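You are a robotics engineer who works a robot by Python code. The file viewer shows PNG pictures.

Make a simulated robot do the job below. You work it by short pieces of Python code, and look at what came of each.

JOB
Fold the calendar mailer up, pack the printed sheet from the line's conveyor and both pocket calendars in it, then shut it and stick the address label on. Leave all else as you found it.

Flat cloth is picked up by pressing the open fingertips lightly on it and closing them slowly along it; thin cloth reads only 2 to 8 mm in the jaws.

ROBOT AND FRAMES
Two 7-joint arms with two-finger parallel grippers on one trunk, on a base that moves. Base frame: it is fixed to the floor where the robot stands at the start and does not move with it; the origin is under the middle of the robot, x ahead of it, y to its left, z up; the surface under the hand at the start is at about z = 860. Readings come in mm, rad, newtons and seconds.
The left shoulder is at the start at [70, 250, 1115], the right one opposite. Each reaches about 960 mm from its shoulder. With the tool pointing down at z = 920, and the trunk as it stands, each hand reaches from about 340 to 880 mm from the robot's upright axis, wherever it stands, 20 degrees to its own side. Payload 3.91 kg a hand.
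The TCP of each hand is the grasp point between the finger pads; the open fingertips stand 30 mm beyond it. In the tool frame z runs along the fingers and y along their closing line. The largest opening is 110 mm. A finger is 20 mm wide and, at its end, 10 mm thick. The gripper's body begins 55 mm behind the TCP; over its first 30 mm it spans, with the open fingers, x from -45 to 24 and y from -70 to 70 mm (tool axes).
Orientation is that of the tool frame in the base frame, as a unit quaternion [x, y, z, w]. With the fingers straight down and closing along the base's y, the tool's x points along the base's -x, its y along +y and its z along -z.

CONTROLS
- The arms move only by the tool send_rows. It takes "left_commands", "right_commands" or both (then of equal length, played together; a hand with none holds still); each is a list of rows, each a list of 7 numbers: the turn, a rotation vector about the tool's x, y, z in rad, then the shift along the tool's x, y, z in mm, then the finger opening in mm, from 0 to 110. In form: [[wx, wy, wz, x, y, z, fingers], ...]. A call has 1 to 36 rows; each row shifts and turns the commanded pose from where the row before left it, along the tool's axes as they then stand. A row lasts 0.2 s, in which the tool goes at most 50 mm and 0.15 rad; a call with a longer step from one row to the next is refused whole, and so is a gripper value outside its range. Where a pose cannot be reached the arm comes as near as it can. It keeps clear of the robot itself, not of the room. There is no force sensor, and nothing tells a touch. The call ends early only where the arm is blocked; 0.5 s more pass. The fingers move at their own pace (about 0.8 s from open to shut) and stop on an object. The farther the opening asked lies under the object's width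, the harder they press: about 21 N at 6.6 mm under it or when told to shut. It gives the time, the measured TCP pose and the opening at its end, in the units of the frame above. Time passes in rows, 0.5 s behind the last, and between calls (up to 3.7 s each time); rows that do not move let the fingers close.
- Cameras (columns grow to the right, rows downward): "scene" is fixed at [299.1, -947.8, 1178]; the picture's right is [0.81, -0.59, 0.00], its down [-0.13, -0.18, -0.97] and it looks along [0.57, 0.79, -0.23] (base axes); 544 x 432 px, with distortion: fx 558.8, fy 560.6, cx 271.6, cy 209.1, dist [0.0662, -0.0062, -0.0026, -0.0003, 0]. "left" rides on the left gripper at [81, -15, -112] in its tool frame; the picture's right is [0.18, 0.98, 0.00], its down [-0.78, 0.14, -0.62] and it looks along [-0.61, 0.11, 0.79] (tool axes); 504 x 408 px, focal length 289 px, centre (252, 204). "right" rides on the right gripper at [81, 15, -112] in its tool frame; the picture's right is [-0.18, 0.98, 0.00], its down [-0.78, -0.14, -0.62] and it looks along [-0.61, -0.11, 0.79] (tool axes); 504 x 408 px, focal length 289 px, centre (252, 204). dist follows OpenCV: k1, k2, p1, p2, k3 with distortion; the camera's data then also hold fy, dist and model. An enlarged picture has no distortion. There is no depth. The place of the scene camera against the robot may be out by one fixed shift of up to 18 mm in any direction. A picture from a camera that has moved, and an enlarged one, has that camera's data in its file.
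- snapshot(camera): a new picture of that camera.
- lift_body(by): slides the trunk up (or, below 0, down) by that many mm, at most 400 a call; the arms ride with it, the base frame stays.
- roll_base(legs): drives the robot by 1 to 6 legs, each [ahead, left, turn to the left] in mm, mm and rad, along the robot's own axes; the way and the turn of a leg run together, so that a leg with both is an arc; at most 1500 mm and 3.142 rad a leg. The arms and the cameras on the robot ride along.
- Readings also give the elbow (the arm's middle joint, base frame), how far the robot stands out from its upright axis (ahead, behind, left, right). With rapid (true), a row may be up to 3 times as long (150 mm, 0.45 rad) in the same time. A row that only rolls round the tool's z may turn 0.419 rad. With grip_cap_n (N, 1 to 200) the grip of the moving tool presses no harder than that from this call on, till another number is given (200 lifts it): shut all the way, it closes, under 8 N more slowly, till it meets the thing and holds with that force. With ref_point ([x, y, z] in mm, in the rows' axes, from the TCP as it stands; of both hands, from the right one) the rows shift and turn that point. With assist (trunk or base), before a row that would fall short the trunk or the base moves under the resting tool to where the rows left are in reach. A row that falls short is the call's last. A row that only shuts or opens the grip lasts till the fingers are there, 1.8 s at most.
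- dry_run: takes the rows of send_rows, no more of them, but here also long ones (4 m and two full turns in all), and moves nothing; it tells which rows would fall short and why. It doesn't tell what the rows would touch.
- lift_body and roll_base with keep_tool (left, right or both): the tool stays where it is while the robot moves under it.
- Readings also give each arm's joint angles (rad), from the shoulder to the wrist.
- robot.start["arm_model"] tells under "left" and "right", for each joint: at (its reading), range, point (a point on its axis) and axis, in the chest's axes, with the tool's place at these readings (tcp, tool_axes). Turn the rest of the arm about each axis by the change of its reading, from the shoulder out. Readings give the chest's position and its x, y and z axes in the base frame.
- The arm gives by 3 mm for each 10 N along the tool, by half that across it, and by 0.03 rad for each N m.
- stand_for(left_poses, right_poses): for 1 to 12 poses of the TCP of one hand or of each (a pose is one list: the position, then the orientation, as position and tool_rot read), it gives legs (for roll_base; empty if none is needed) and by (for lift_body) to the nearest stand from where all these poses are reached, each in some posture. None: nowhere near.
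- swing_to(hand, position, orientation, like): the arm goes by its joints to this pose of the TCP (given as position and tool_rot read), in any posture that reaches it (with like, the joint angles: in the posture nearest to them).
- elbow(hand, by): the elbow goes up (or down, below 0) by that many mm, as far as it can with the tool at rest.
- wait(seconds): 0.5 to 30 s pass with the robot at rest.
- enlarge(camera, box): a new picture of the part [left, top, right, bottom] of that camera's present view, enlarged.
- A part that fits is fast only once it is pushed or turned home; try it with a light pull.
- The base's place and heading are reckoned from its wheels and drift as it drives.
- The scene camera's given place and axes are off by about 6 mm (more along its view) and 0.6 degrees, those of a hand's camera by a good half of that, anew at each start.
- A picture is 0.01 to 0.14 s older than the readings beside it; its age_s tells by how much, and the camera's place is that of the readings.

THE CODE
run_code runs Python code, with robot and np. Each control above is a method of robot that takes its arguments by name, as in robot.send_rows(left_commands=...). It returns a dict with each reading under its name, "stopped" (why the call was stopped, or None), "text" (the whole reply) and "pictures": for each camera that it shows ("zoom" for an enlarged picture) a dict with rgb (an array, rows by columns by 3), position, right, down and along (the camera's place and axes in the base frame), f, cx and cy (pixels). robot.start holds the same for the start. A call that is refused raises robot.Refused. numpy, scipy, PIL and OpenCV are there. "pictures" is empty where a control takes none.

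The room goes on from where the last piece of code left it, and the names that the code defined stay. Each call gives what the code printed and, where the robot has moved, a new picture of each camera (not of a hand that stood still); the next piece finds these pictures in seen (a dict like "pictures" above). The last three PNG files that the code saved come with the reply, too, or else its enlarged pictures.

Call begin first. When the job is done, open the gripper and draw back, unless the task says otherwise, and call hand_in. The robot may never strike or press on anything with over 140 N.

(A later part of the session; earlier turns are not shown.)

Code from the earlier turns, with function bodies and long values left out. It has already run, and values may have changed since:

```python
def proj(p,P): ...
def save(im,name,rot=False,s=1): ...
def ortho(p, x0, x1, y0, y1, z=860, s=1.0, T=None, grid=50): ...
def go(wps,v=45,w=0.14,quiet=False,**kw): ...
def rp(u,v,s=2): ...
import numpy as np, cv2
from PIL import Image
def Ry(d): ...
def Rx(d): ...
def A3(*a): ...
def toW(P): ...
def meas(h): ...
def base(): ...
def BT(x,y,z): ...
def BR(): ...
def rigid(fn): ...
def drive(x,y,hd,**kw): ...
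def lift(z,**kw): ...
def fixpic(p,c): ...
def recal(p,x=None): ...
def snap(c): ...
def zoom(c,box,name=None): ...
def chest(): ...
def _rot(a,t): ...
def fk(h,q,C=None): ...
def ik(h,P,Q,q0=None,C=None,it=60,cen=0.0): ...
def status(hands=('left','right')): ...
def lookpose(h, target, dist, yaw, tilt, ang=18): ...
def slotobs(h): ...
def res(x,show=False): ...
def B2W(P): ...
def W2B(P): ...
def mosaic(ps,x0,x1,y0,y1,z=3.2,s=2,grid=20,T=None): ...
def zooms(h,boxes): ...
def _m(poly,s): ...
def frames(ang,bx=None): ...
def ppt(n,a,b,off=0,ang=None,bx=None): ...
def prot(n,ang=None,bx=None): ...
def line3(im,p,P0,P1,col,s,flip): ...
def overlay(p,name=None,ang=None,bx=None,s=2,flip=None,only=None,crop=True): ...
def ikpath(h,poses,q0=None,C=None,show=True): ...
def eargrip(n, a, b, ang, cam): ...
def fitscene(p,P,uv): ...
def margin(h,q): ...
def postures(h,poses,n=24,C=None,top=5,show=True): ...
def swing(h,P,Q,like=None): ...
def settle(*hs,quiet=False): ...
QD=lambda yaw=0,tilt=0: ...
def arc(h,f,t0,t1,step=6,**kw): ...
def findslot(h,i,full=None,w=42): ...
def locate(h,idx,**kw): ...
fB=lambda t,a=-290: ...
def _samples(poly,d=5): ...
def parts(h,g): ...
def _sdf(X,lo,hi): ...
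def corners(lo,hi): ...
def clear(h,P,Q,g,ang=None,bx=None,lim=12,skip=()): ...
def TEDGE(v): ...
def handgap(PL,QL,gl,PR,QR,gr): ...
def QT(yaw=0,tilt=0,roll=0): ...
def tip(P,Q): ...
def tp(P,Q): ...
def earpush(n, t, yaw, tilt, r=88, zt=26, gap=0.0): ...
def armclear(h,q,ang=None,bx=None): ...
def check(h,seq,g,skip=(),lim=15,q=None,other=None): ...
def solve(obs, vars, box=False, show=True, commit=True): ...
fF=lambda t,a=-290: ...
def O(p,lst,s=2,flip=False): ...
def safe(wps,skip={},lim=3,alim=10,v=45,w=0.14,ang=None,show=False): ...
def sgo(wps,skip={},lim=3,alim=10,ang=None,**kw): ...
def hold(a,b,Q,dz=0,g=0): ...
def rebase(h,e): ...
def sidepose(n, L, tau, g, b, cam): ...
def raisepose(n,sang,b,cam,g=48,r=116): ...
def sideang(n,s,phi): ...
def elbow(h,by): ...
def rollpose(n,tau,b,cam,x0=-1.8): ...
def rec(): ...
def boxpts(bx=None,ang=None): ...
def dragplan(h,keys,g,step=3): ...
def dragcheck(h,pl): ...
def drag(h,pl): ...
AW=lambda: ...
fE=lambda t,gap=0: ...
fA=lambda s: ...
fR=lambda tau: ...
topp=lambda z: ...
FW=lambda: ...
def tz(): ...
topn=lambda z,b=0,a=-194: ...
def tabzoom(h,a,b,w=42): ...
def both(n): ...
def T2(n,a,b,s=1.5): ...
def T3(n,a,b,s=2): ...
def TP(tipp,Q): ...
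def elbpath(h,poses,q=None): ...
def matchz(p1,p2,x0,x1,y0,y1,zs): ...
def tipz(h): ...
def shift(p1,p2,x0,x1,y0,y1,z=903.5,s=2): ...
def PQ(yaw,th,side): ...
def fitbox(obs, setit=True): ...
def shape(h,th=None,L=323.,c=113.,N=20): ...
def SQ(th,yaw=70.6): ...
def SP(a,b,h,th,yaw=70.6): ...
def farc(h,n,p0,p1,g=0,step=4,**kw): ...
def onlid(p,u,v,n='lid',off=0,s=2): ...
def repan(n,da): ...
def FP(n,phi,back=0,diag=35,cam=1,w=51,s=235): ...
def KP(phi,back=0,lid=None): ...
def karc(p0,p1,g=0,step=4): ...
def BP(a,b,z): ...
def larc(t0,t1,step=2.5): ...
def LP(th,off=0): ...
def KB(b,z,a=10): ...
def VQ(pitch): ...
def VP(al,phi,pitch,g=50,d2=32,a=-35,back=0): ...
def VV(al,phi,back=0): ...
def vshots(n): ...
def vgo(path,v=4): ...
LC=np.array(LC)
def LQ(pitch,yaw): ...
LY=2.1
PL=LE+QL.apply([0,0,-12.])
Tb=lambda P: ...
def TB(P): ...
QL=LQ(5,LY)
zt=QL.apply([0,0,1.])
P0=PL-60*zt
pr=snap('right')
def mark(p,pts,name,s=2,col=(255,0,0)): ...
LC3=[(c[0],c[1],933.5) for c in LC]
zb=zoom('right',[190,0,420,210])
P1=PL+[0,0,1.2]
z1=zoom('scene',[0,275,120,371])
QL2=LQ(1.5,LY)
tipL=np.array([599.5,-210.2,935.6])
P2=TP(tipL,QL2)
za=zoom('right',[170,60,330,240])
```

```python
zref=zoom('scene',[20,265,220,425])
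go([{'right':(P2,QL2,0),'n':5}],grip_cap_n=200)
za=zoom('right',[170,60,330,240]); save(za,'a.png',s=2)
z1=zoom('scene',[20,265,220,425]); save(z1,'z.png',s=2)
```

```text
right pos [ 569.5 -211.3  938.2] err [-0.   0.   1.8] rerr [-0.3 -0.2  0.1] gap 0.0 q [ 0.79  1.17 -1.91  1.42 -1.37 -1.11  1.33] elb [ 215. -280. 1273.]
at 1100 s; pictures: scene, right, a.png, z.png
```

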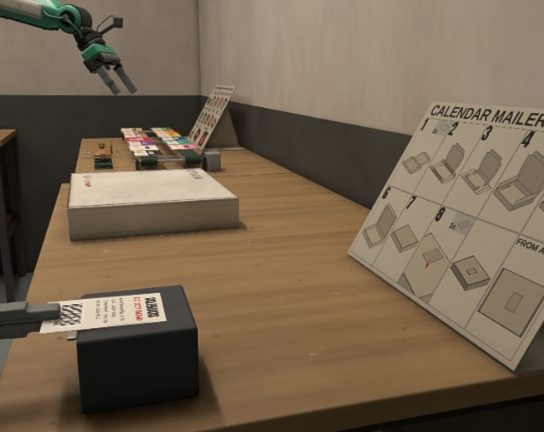

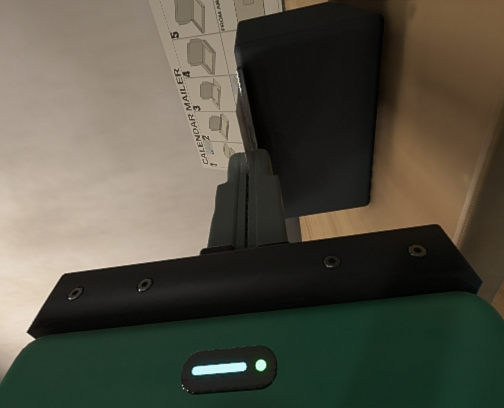

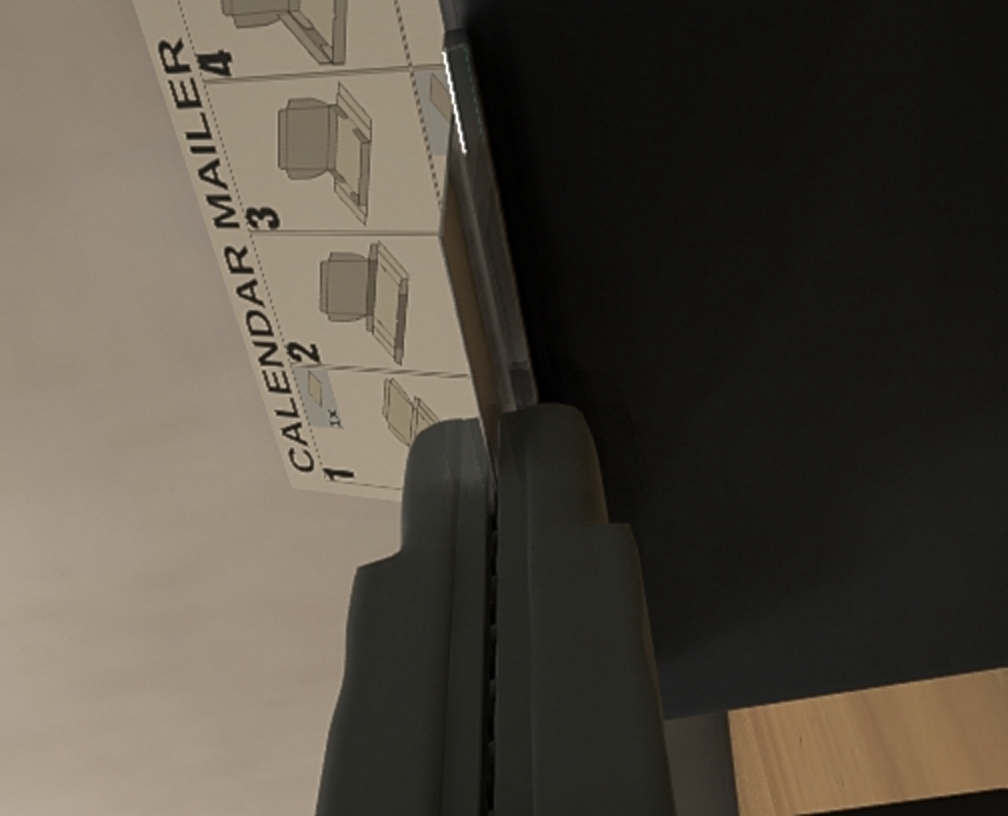

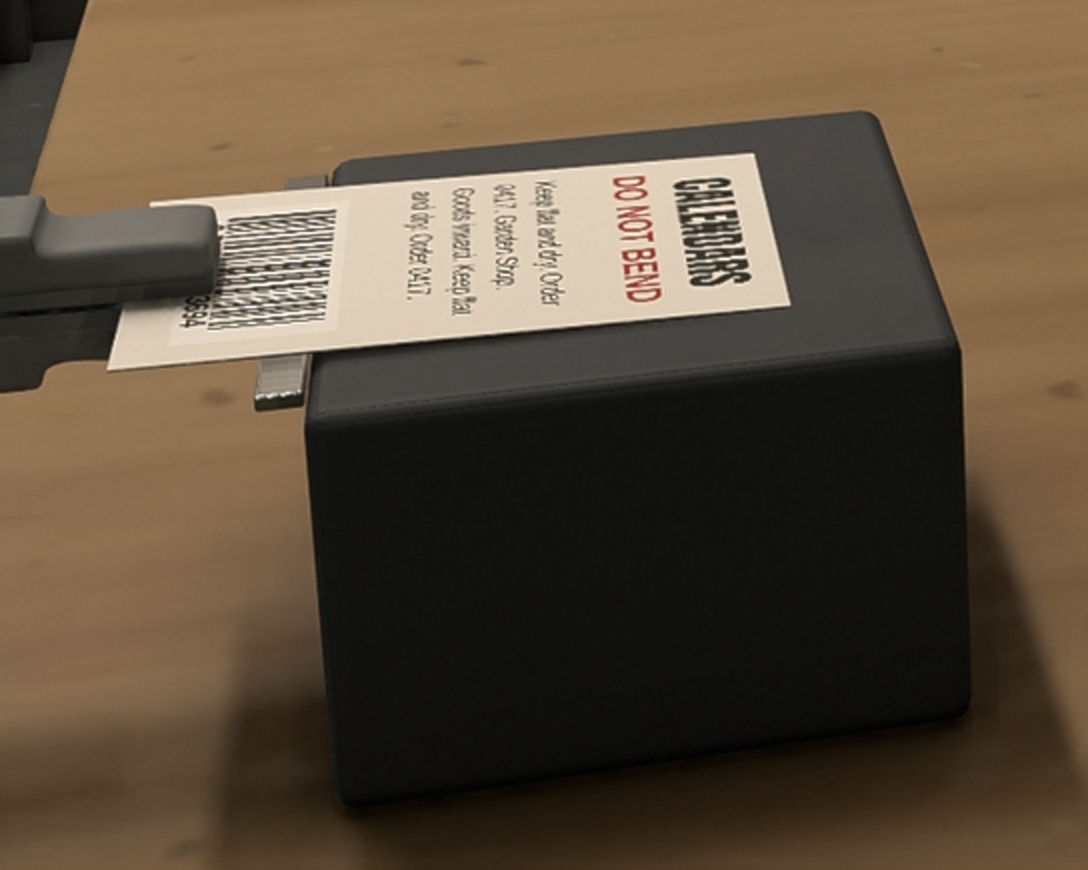

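```python
G0=meas('right'); print(G0)
go([{'right':(TP(tipL+[0,0,10],LQ(5,LY)),LQ(5,LY),0),'v':2.5}])
za=zoom('right',[170,20,370,200]); save(za,'a.png',s=2)
z1=zoom('scene',[20,265,220,425]); save(z1,'z.png',s=2)
```

```text
(array([ 569.5 , -211.26,  938.2 ]), Rotation.from_matrix(array([[ 0.039, -0.022,  0.999],
                            [-0.999, -0.005,  0.039],
                            [ 0.005, -1.   , -0.023]])))
right pos [ 570.2 -211.7  948.2] err [ 0.6 -0.5 -0. ] rerr [-0.2 -0.2 -0. ] gap 0.0 q [ 0.82  1.22 -1.9   1.48 -1.34 -1.02  1.29] elb [ 212. -289. 1289.]
at 1102 s; pictures: scene, right, a.png, z.png
```

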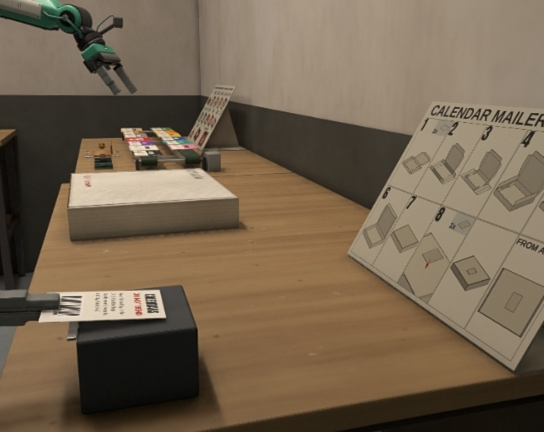

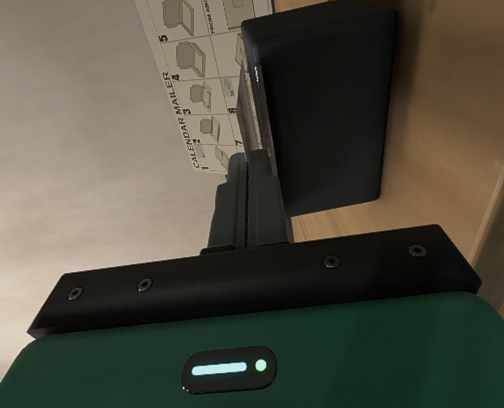

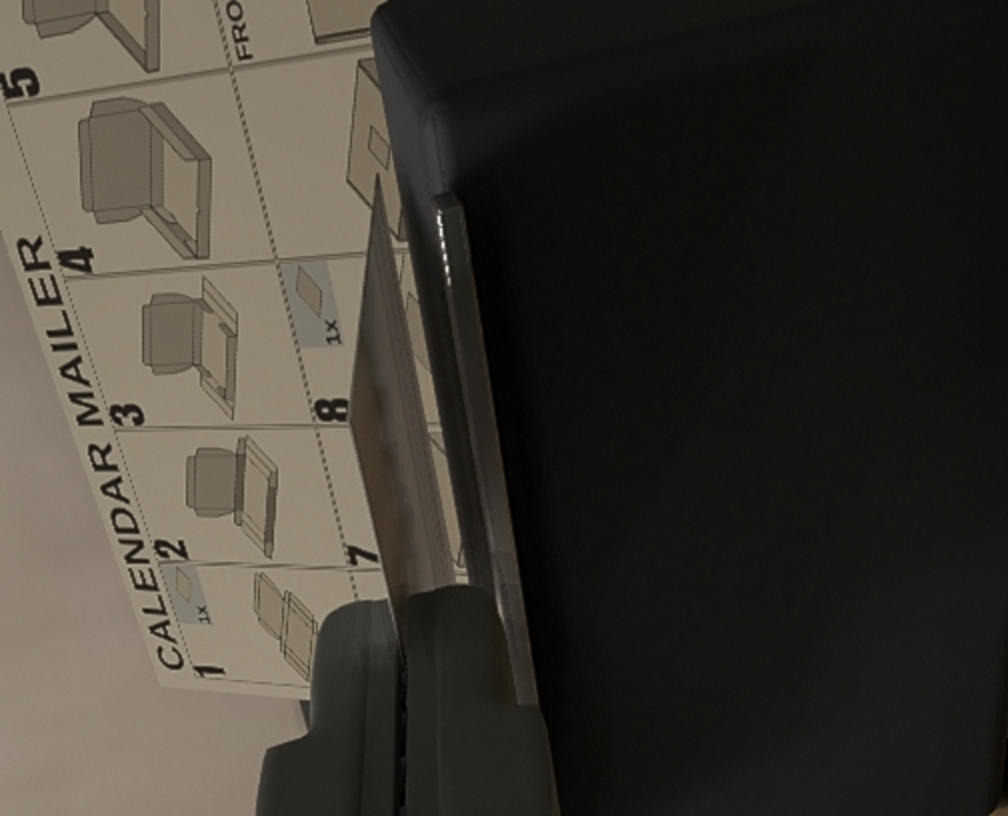

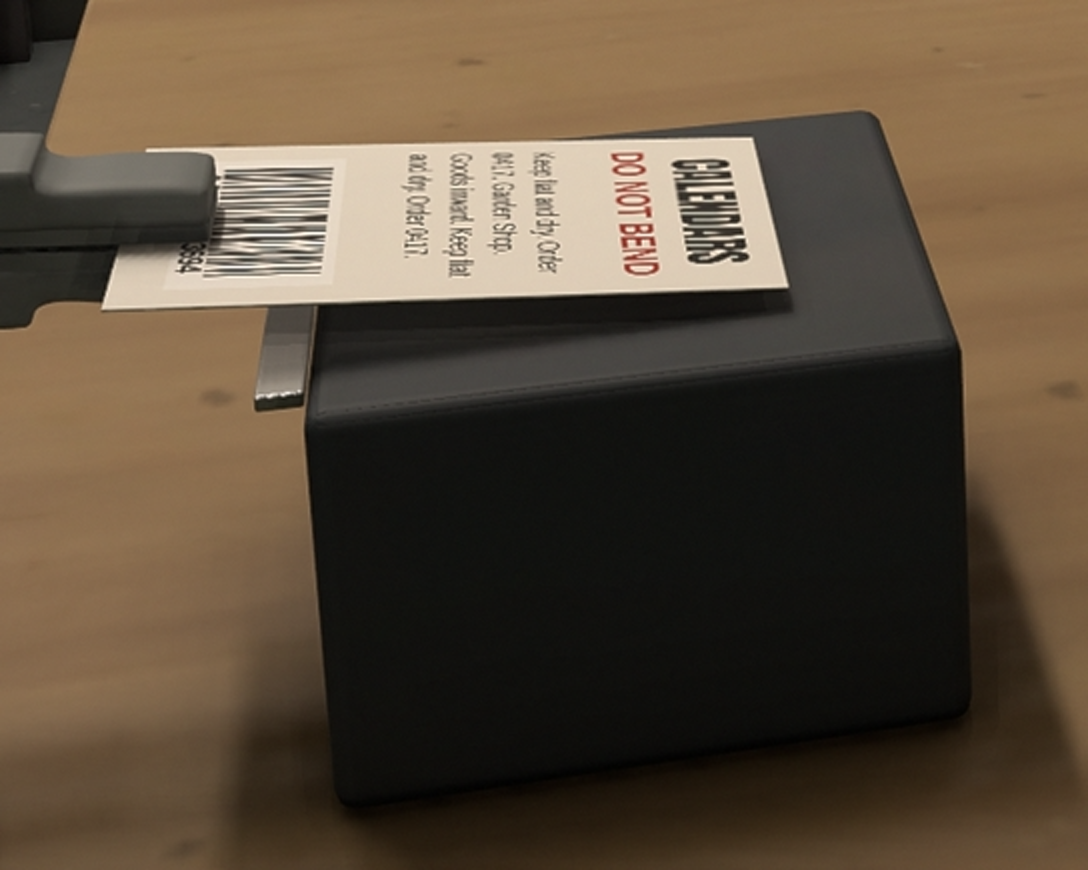

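```python
LT=np.array([G0[1].inv().apply(np.array([c[0],c[1],936.5])-G0[0]) for c in LC]); print(LT.round(1))
LT[:,1]=0
farT=(LT[0]+LT[1])/2; nearT=(LT[2]+LT[3])/2; print(farT,nearT,np.linalg.norm(farT-nearT))
LIDZ=927.4
def placepose(pitch,h,a=-20,b=-58):
    Q=LQ(pitch,FW()); F=BP(a,b,LIDZ+h); return F-Q.apply(farT),Q
print(BP(-20,-58,LIDZ))
Ph,Qh=placepose(27,70); print(Ph)
path2=[((560,-211,1060),LQ(8,LY)),((600,-100,1100),LQ(15,LY)),((630,100,1100),LQ(22,3)),((640,300,1090),LQ(27,FW())),((Ph[0],Ph[1],1080),Qh),(Ph,Qh)]
q=elbpath('right',path2+[placepose(27,0)])
```

```text
[[-38.7  -1.4 128.7]
 [ 39.3  -1.  128.5]
 [ 39.    1.6  12.9]
 [-39.    1.2  12.5]]
[  0.304   0.    128.633] [ 0.012  0.    12.679] 115.95422238986488
[757.02  521.519 927.4  ]
[ 642.698  513.353 1055.798]
[ 560 -211 1060] [ 0.98  1.47 -1.85  1.8  -1.25 -0.78  1.14] e 0.0 0.001 elb [ 144. -316. 1362.] wr [ 372. -218. 1087.]
[ 600 -100 1100] [ 1.1   1.38 -1.79  2.01 -0.66 -0.73  0.55] e 0.2 0.033 elb [ 181. -309. 1352.] wr [ 416. -107. 1149.]
[ 630  100 1100] [ 1.17  0.94 -1.77  2.09 -0.21 -1.11  0.19] e 0.0 0.0 elb [ 326. -233. 1298.] wr [ 454.   91. 1171.]
[ 640  300 1090] [ 1.16  0.44 -1.73  1.9  -0.01 -1.38  0.11] e 0.1 0.008 elb [ 436.  -74. 1251.] wr [ 471.  287. 1176.]
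[ 643.  513. 1080.] [ 1.12 -0.09 -1.7   1.42  0.03 -1.44  0.09] e 0.2 0.003 elb [ 454.  135. 1226.] wr [ 474.  501. 1166.]
[ 643.  513. 1056.] [ 1.09 -0.1  -1.72  1.38  0.   -1.41  0.11] e 0.0 0.0 elb [ 449.  138. 1215.] wr [ 474.  501. 1142.]
[643. 513. 986.] [ 1.01 -0.13 -1.78  1.23 -0.08 -1.31  0.19] e 0.1 0.002 elb [ 429.  151. 1186.] wr [ 474.  501. 1072.]
at 1102 s; pictures: none, as the robot has not moved
```

```python
go([{'right':((565,-211,990),LQ(5,LY),0),'v':15}]+[{'right':(P,Q,0),'v':35,'w':0.08} for P,Q in path2])
z1=zoom('scene',[50,110,250,270]); save(z1,'z.png',s=2)
pr=snap('right'); save(pr,'r.png',s=2)
pl=snap('left'); save(pl,'l.png',s=2)
```

```text
right pos [ 640.9  515.5 1054.1] err [-1.8  2.2 -1.7] rerr [-0.2 -0.2  0.1] gap 0.0 q [ 1.09 -0.1  -1.73  1.4  -0.   -1.43  0.12] elb [ 449.  137. 1213.]
at 1108 s; pictures: scene, right, z.png, r.png, l.png
```

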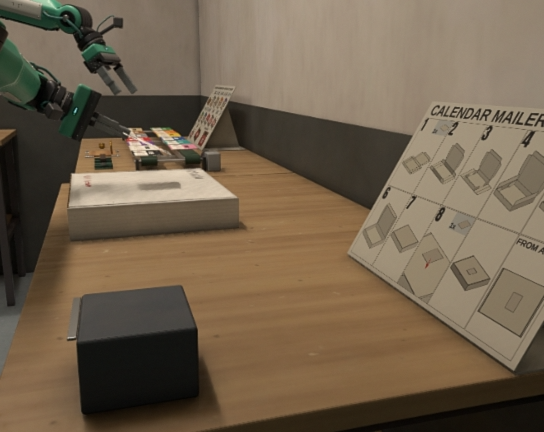

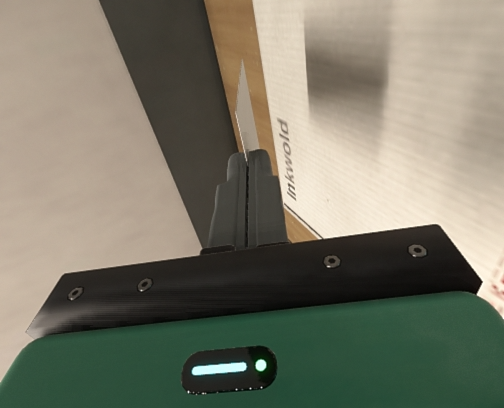

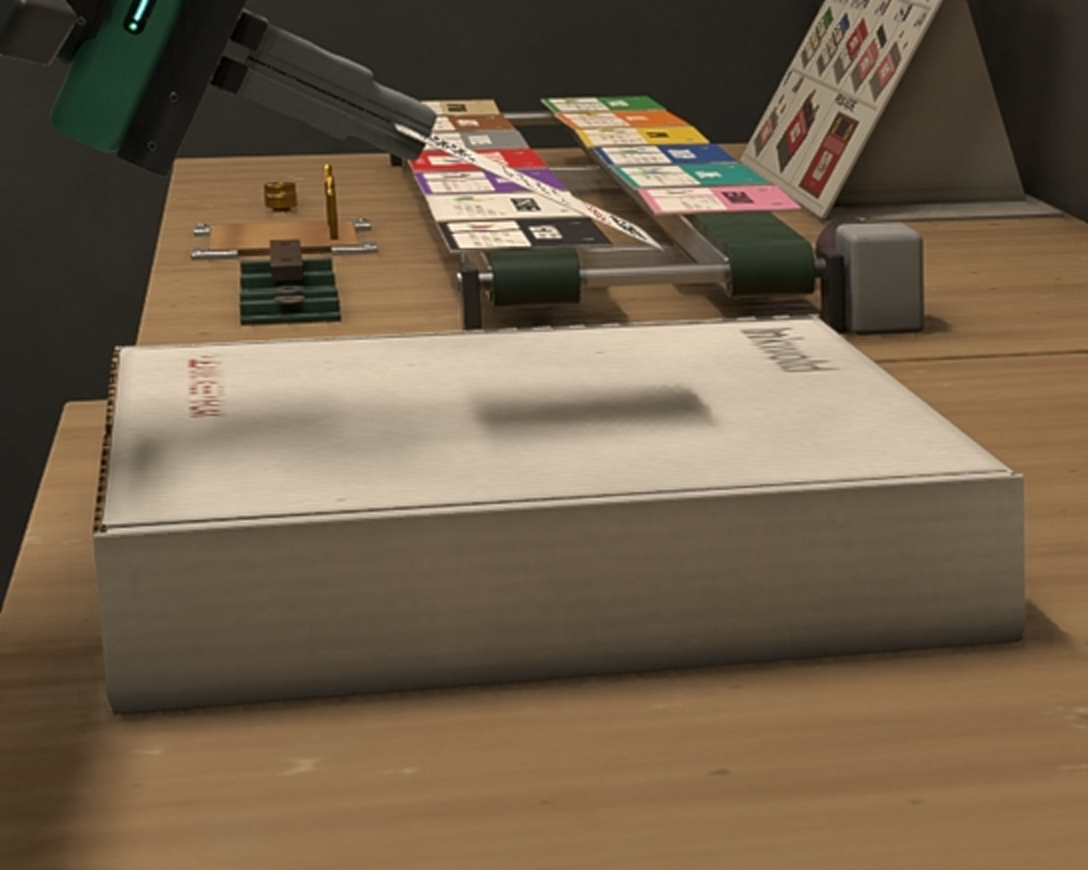

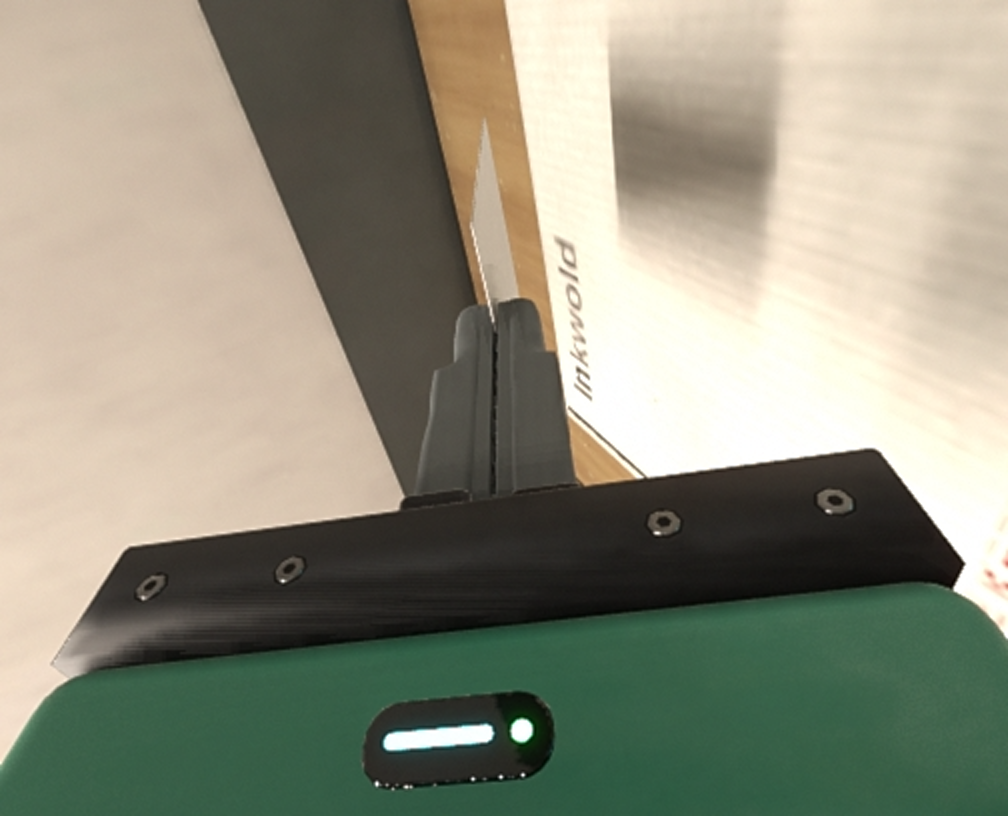

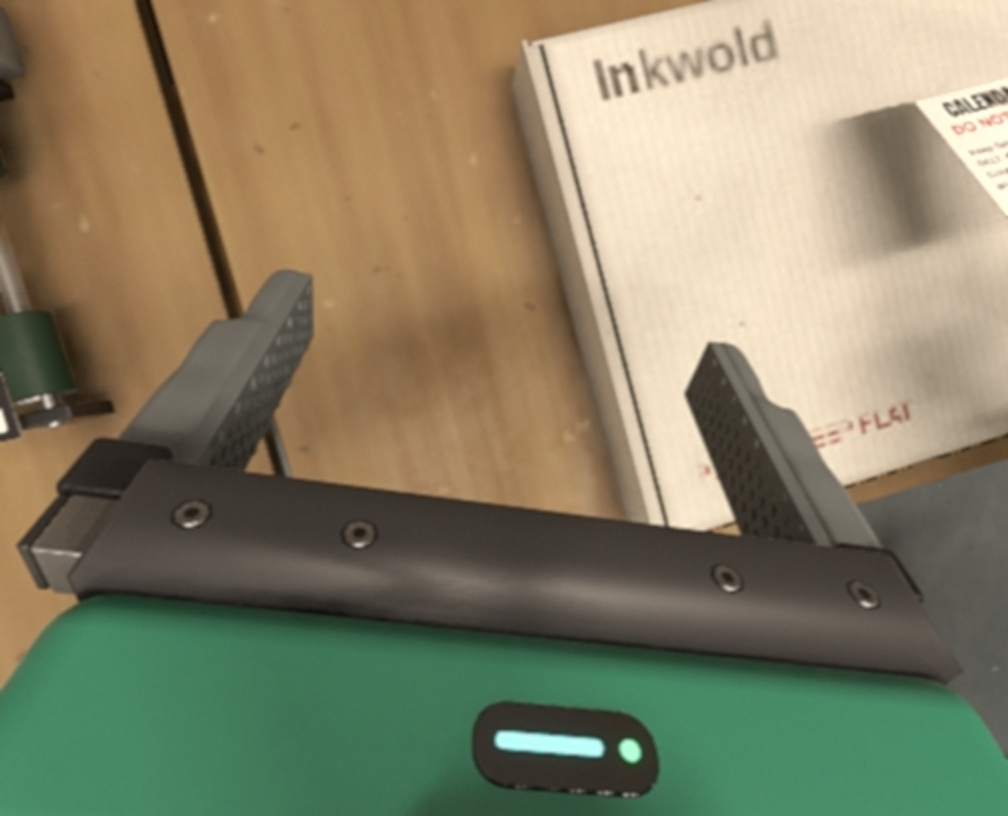

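```python
def campred(h,P,Q,pts):
    if h=='left': c=np.array([81,-15,-112.]);R=np.array([[0.18,0.98,0],[-0.78,0.14,-0.62],[-0.61,0.11,0.79]])
    else: c=np.array([81,15,-112.]);R=np.array([[-0.18,0.98,0],[-0.78,-0.14,-0.62],[-0.61,-0.11,0.79]])
    t=Q.inv().apply(np.array(pts,float)-np.array(P,float))-c; k=t@R.T
    return np.c_[252+289*k[:,0]/k[:,2],204+289*k[:,1]/k[:,2]], np.array(P)+Q.apply(c)
tgt=[BP(19,-58,LIDZ),BP(-59,-58,LIDZ),BP(-59,58,LIDZ),BP(19,58,LIDZ),BP(200,-164,LIDZ),BP(-200,-164,LIDZ)]
for P,Q in [((730,600,1150),QT(0,22)),((760,590,1130),QT(-5,15)),((740,580,1140),QT(-5,20))]:
    uv,c=campred('left',P,Q,tgt); print(P,uv.round().tolist(),c.round())
    elbpath('left',[((700,720,1150),QT(-10,28)),(P,Q)])
```

```text
(730, 600, 1150) [[275.0, 134.0], [337.0, 140.0], [322.0, 228.0], [265.0, 224.0], [118.0, 16.0], [467.0, 59.0]] [ 763.  615. 1284.]
[ 700  720 1150] [ 1.57  1.09 -1.78  1.69 -1.85  0.93  0.54] e 0.0 0.0 elb [ 304.  927. 1393.] wr [ 612.  736. 1318.]
[ 730  600 1150] [ 1.58  0.79 -1.77  1.61 -1.88  1.13  0.92] e 0.0 0.004 elb [ 397.  852. 1397.] wr [ 659.  600. 1326.]
(760, 590, 1130) [[269.0, 136.0], [336.0, 137.0], [325.0, 226.0], [266.0, 227.0], [88.0, 25.0], [483.0, 33.0]] [ 810.  601. 1259.]
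[ 700  720 1150] [ 1.57  1.09 -1.78  1.69 -1.85  0.93  0.54] e 0.0 0.0 elb [ 304.  927. 1393.] wr [ 612.  736. 1318.]
[ 760  590 1130] [ 1.55  0.68 -1.77  1.39 -1.71  1.16  0.68] e 0.0 0.001 elb [ 425.  817. 1389.] wr [ 711.  594. 1314.]
(740, 580, 1140) [[258.0, 133.0], [324.0, 133.0], [316.0, 224.0], [257.0, 225.0], [84.0, 25.0], [457.0, 34.0]] [ 779.  592. 1273.]
[ 700  720 1150] [ 1.57  1.09 -1.78  1.69 -1.85  0.93  0.54] e 0.0 0.0 elb [ 304.  927. 1393.] wr [ 612.  736. 1318.]
[ 740  580 1140] [ 1.57  0.73 -1.77  1.54 -1.83  1.12  0.81] e 0.0 0.0 elb [ 411.  835. 1392.] wr [ 675.  586. 1319.]
at 1108 s; pictures: none, as the robot has not moved
```

```python
P,Q=placepose(27,15)
go([{'right':(P,Q,0),'v':15}])
go([{'left':((720,720,1150),QT(-10,25),110)},{'left':((770,590,1130),QT(-5,15),110),'v':35}])
pl=snap('left')
def labW():
    P,Q=meas('right'); return P+Q.apply(LT)
print(labW().round(1), [W2B(x).round(1) for x in labW()])
mark(pl,list(labW())+[BP(200,-164,LIDZ),BP(-200,-164,LIDZ)],'l.png')
save(ortho(pl,-220,220,-250,250,z=927.4,s=2,T=TB),'o.png')
z1=zoom('scene',[50,110,250,270]); save(z1,'z.png',s=2)
```

```text
right pos [641.4 514.5 997.9] err [-1.3  1.2 -2.9] rerr [-0.2 -0.2  0.1] gap 0.0 q [ 1.03 -0.12 -1.78  1.28 -0.06 -1.35  0.19] elb [ 433.  144. 1192.]
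left pos [ 769.9  592.5 1128.8] err [-0.1  2.5 -1.2] rerr [-0.4 -0.1  0. ] gap 109.9 q [ 1.57  0.68 -1.8   1.37 -1.69  1.13  0.66] elb [ 425.  815. 1395.]
[[752.9 563.3 940.2]
 [758.5 485.6 940.6]
 [655.5 478.4 992.7]
 [649.3 556.1 992.5]] [array([ 22. , -57. ,  79.9]), array([-55.9, -56.8,  80.3]), array([-55.5,  46.4, 132.4]), array([ 22.5,  46.8, 132.2])]
at 1111 s; pictures: scene, right, left, l.png, o.png, z.png
```

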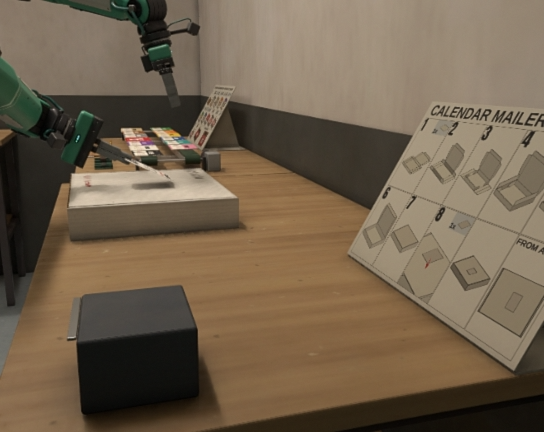

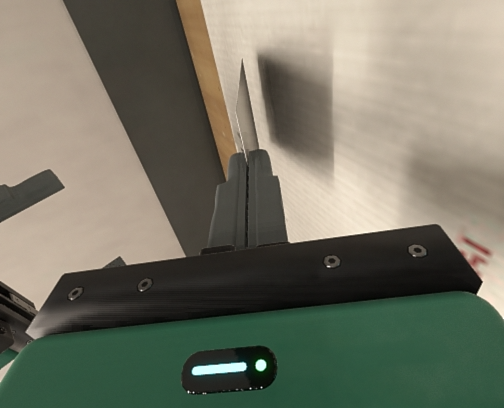

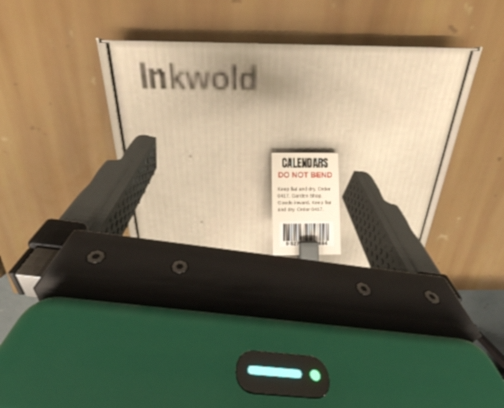

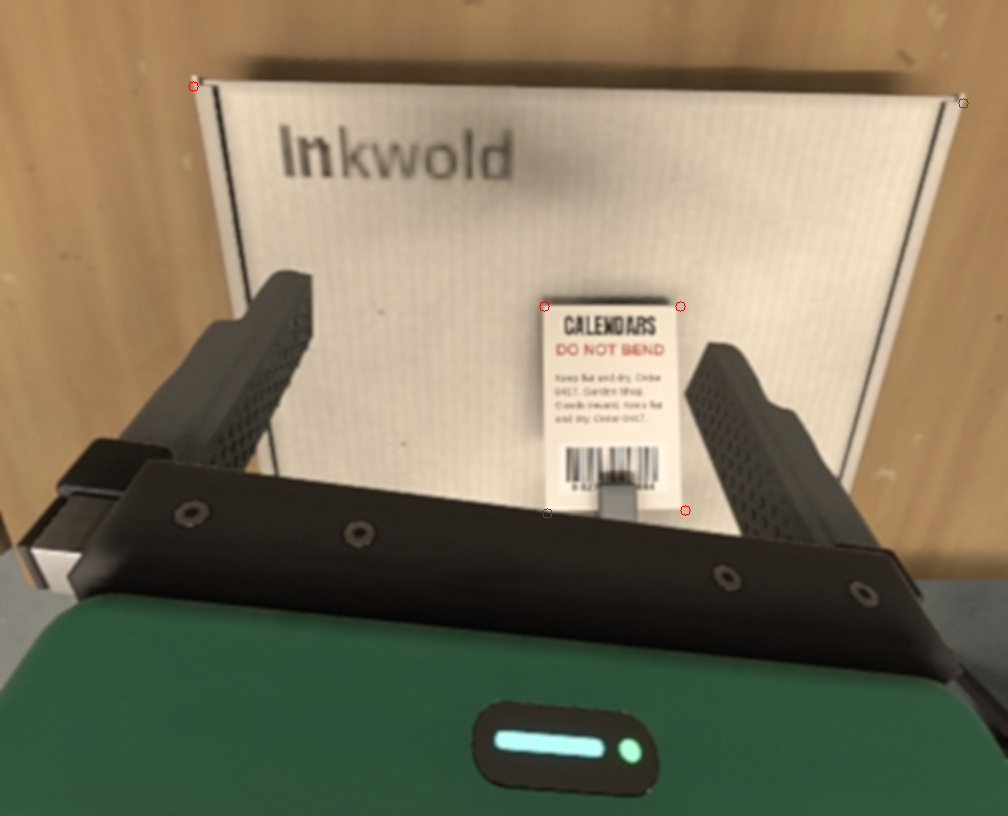

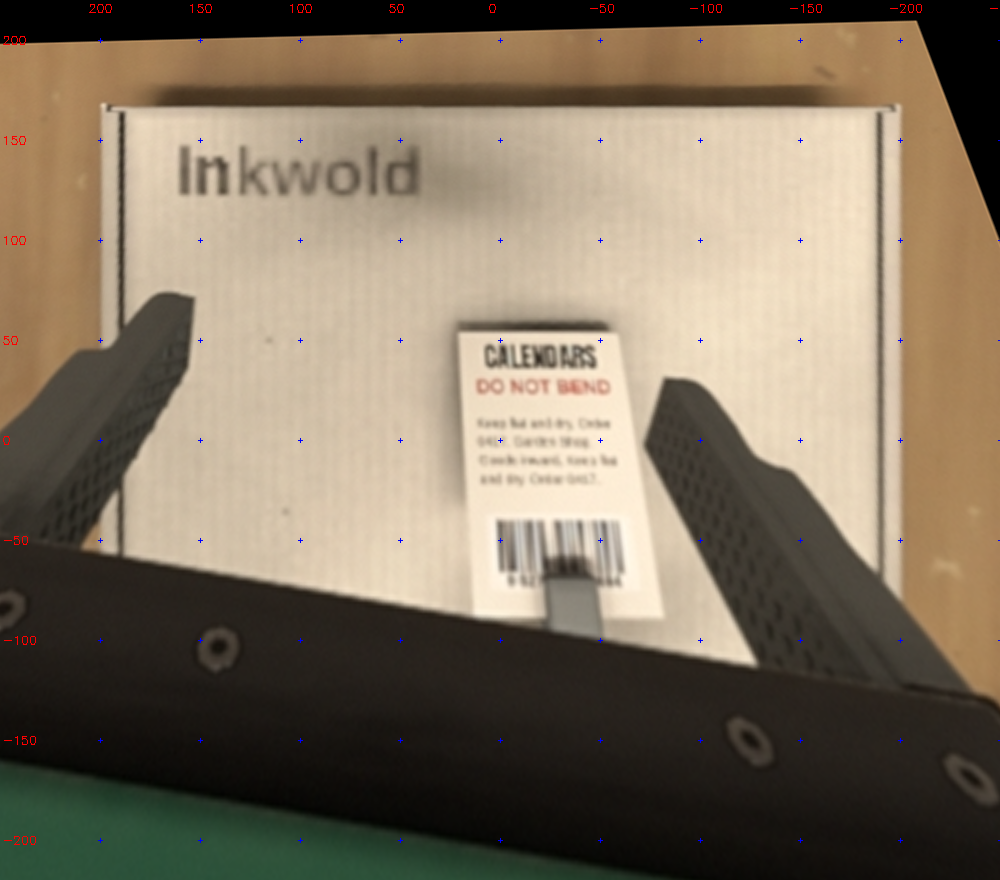

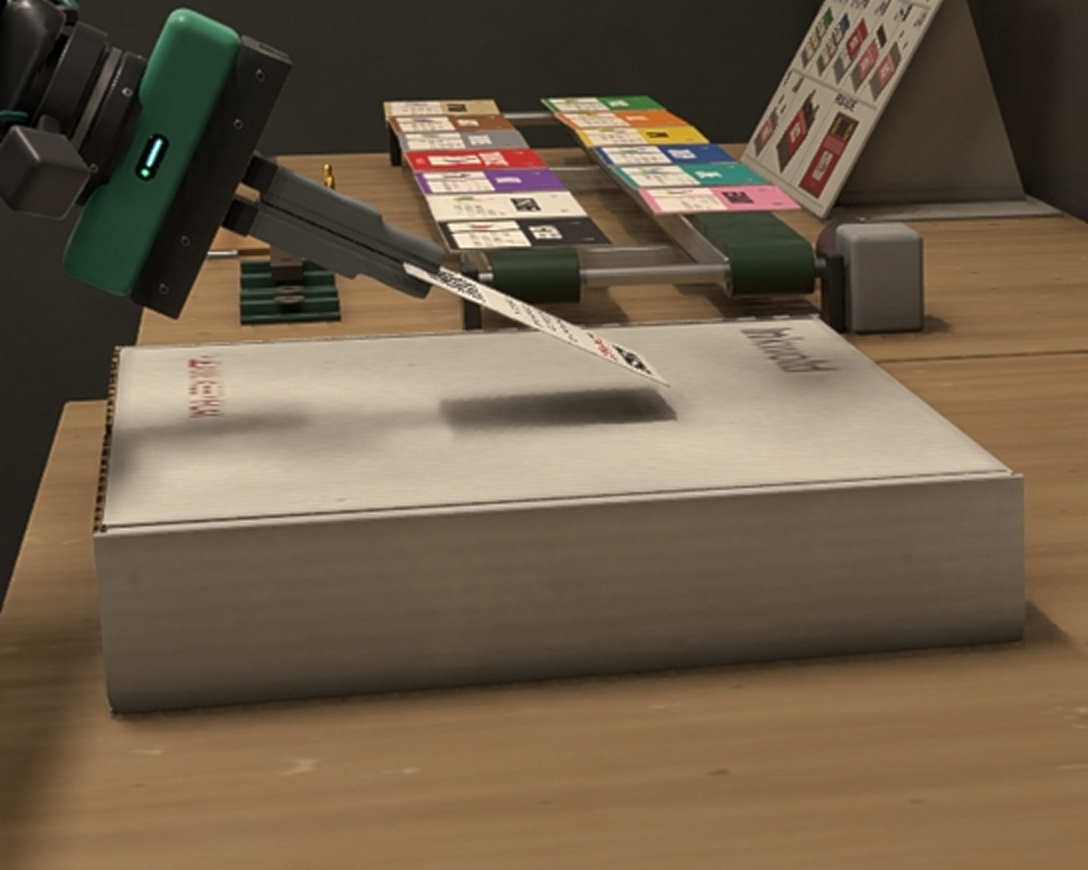

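```python
P,Q=placepose(27,5,a=-23,b=-58.5)
go([{'right':(P,Q,0),'v':3}])
print([W2B(x).round(1) for x in labW()], LIDZ-860.3)
za=zoom('right',[190,20,350,150]); save(za,'a.png',s=2)
z1=zoom('scene',[110,140,210,220]); save(z1,'z.png',s=2)
```

```text
right pos [641.1 512.5 988.9] err [-2.3  2.1 -1.9] rerr [-0.2 -0.2  0.1] gap 0.0 q [ 1.02 -0.12 -1.79  1.26 -0.08 -1.34  0.2 ] elb [ 434.  149. 1186.]
[array([ 18.2, -56.5,  70.3]), array([-59.8, -56.5,  70.7]), array([-59.5,  46.7, 122.9]), array([ 18.5,  47.2, 122.8])] 67.10000000000002
at 1113 s; pictures: scene, right, a.png, z.png
```

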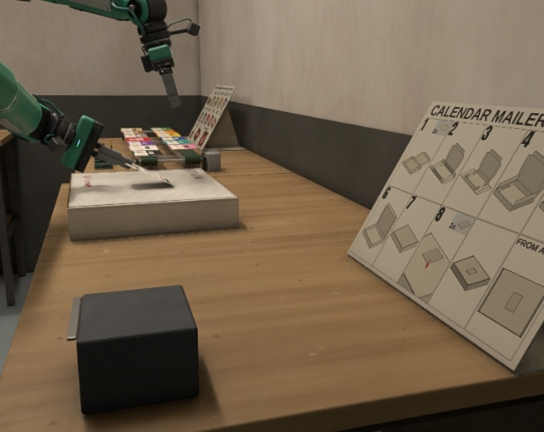

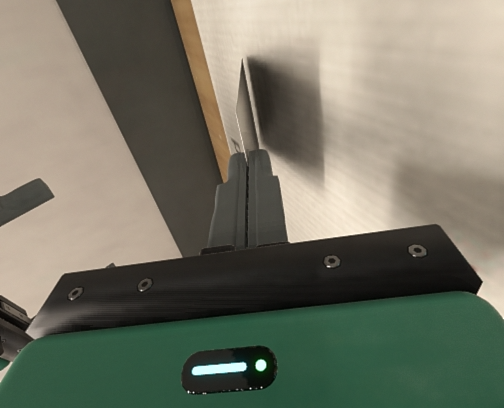

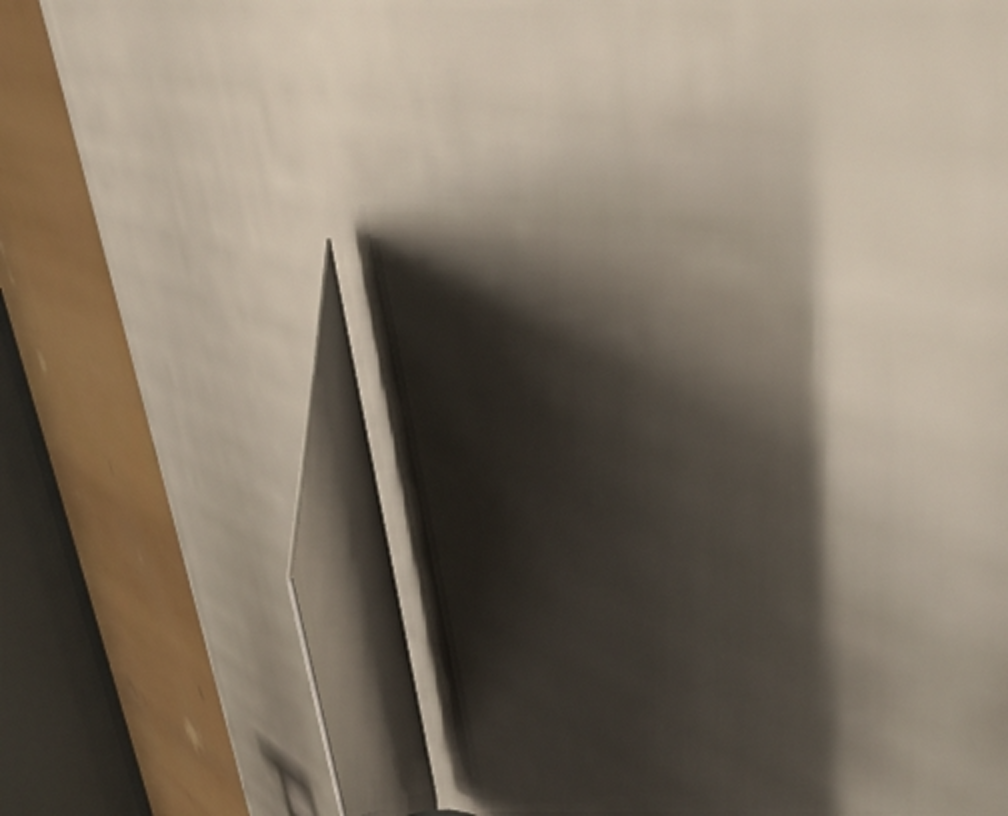

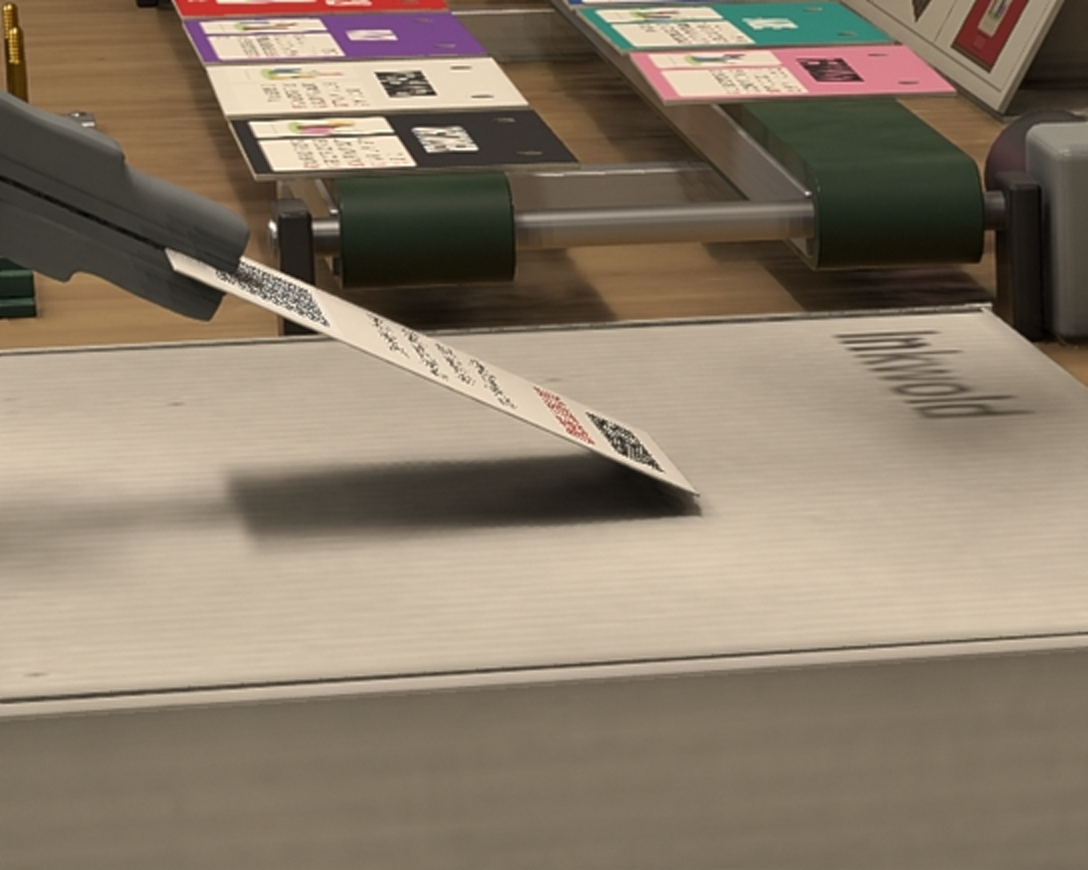

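```python
P,Q=placepose(27,0.5,a=-22.5,b=-60.5)
go([{'right':(P,Q,0),'v':1.5}])
print([W2B(x).round(1) for x in labW()], LIDZ-860.3)
za=zoom('right',[190,20,350,150]); save(za,'a.png',s=2)
zl=zoom('left',[230,130,380,270]); save(ortho(zl,-100,100,-120,80,z=927.4,s=4,T=TB,grid=20),'o.png')
z1=zoom('scene',[110,140,210,220]); save(z1,'z.png',s=2)
```

```text
right pos [643.6 511.9 983.4] err [-1.7  0.9 -2.9] rerr [-0.1 -0.1  0. ] gap 0.0 q [ 1.01 -0.13 -1.8   1.25 -0.08 -1.33  0.2 ] elb [ 430.  146. 1186.]
[array([ 17.3, -59. ,  64.8]), array([-60.6, -58.9,  65.1]), array([-60.2,  44.3, 117.4]), array([ 17.8,  44.7, 117.4])] 67.10000000000002
at 1114 s; pictures: scene, right, a.png, o.png, z.png
```

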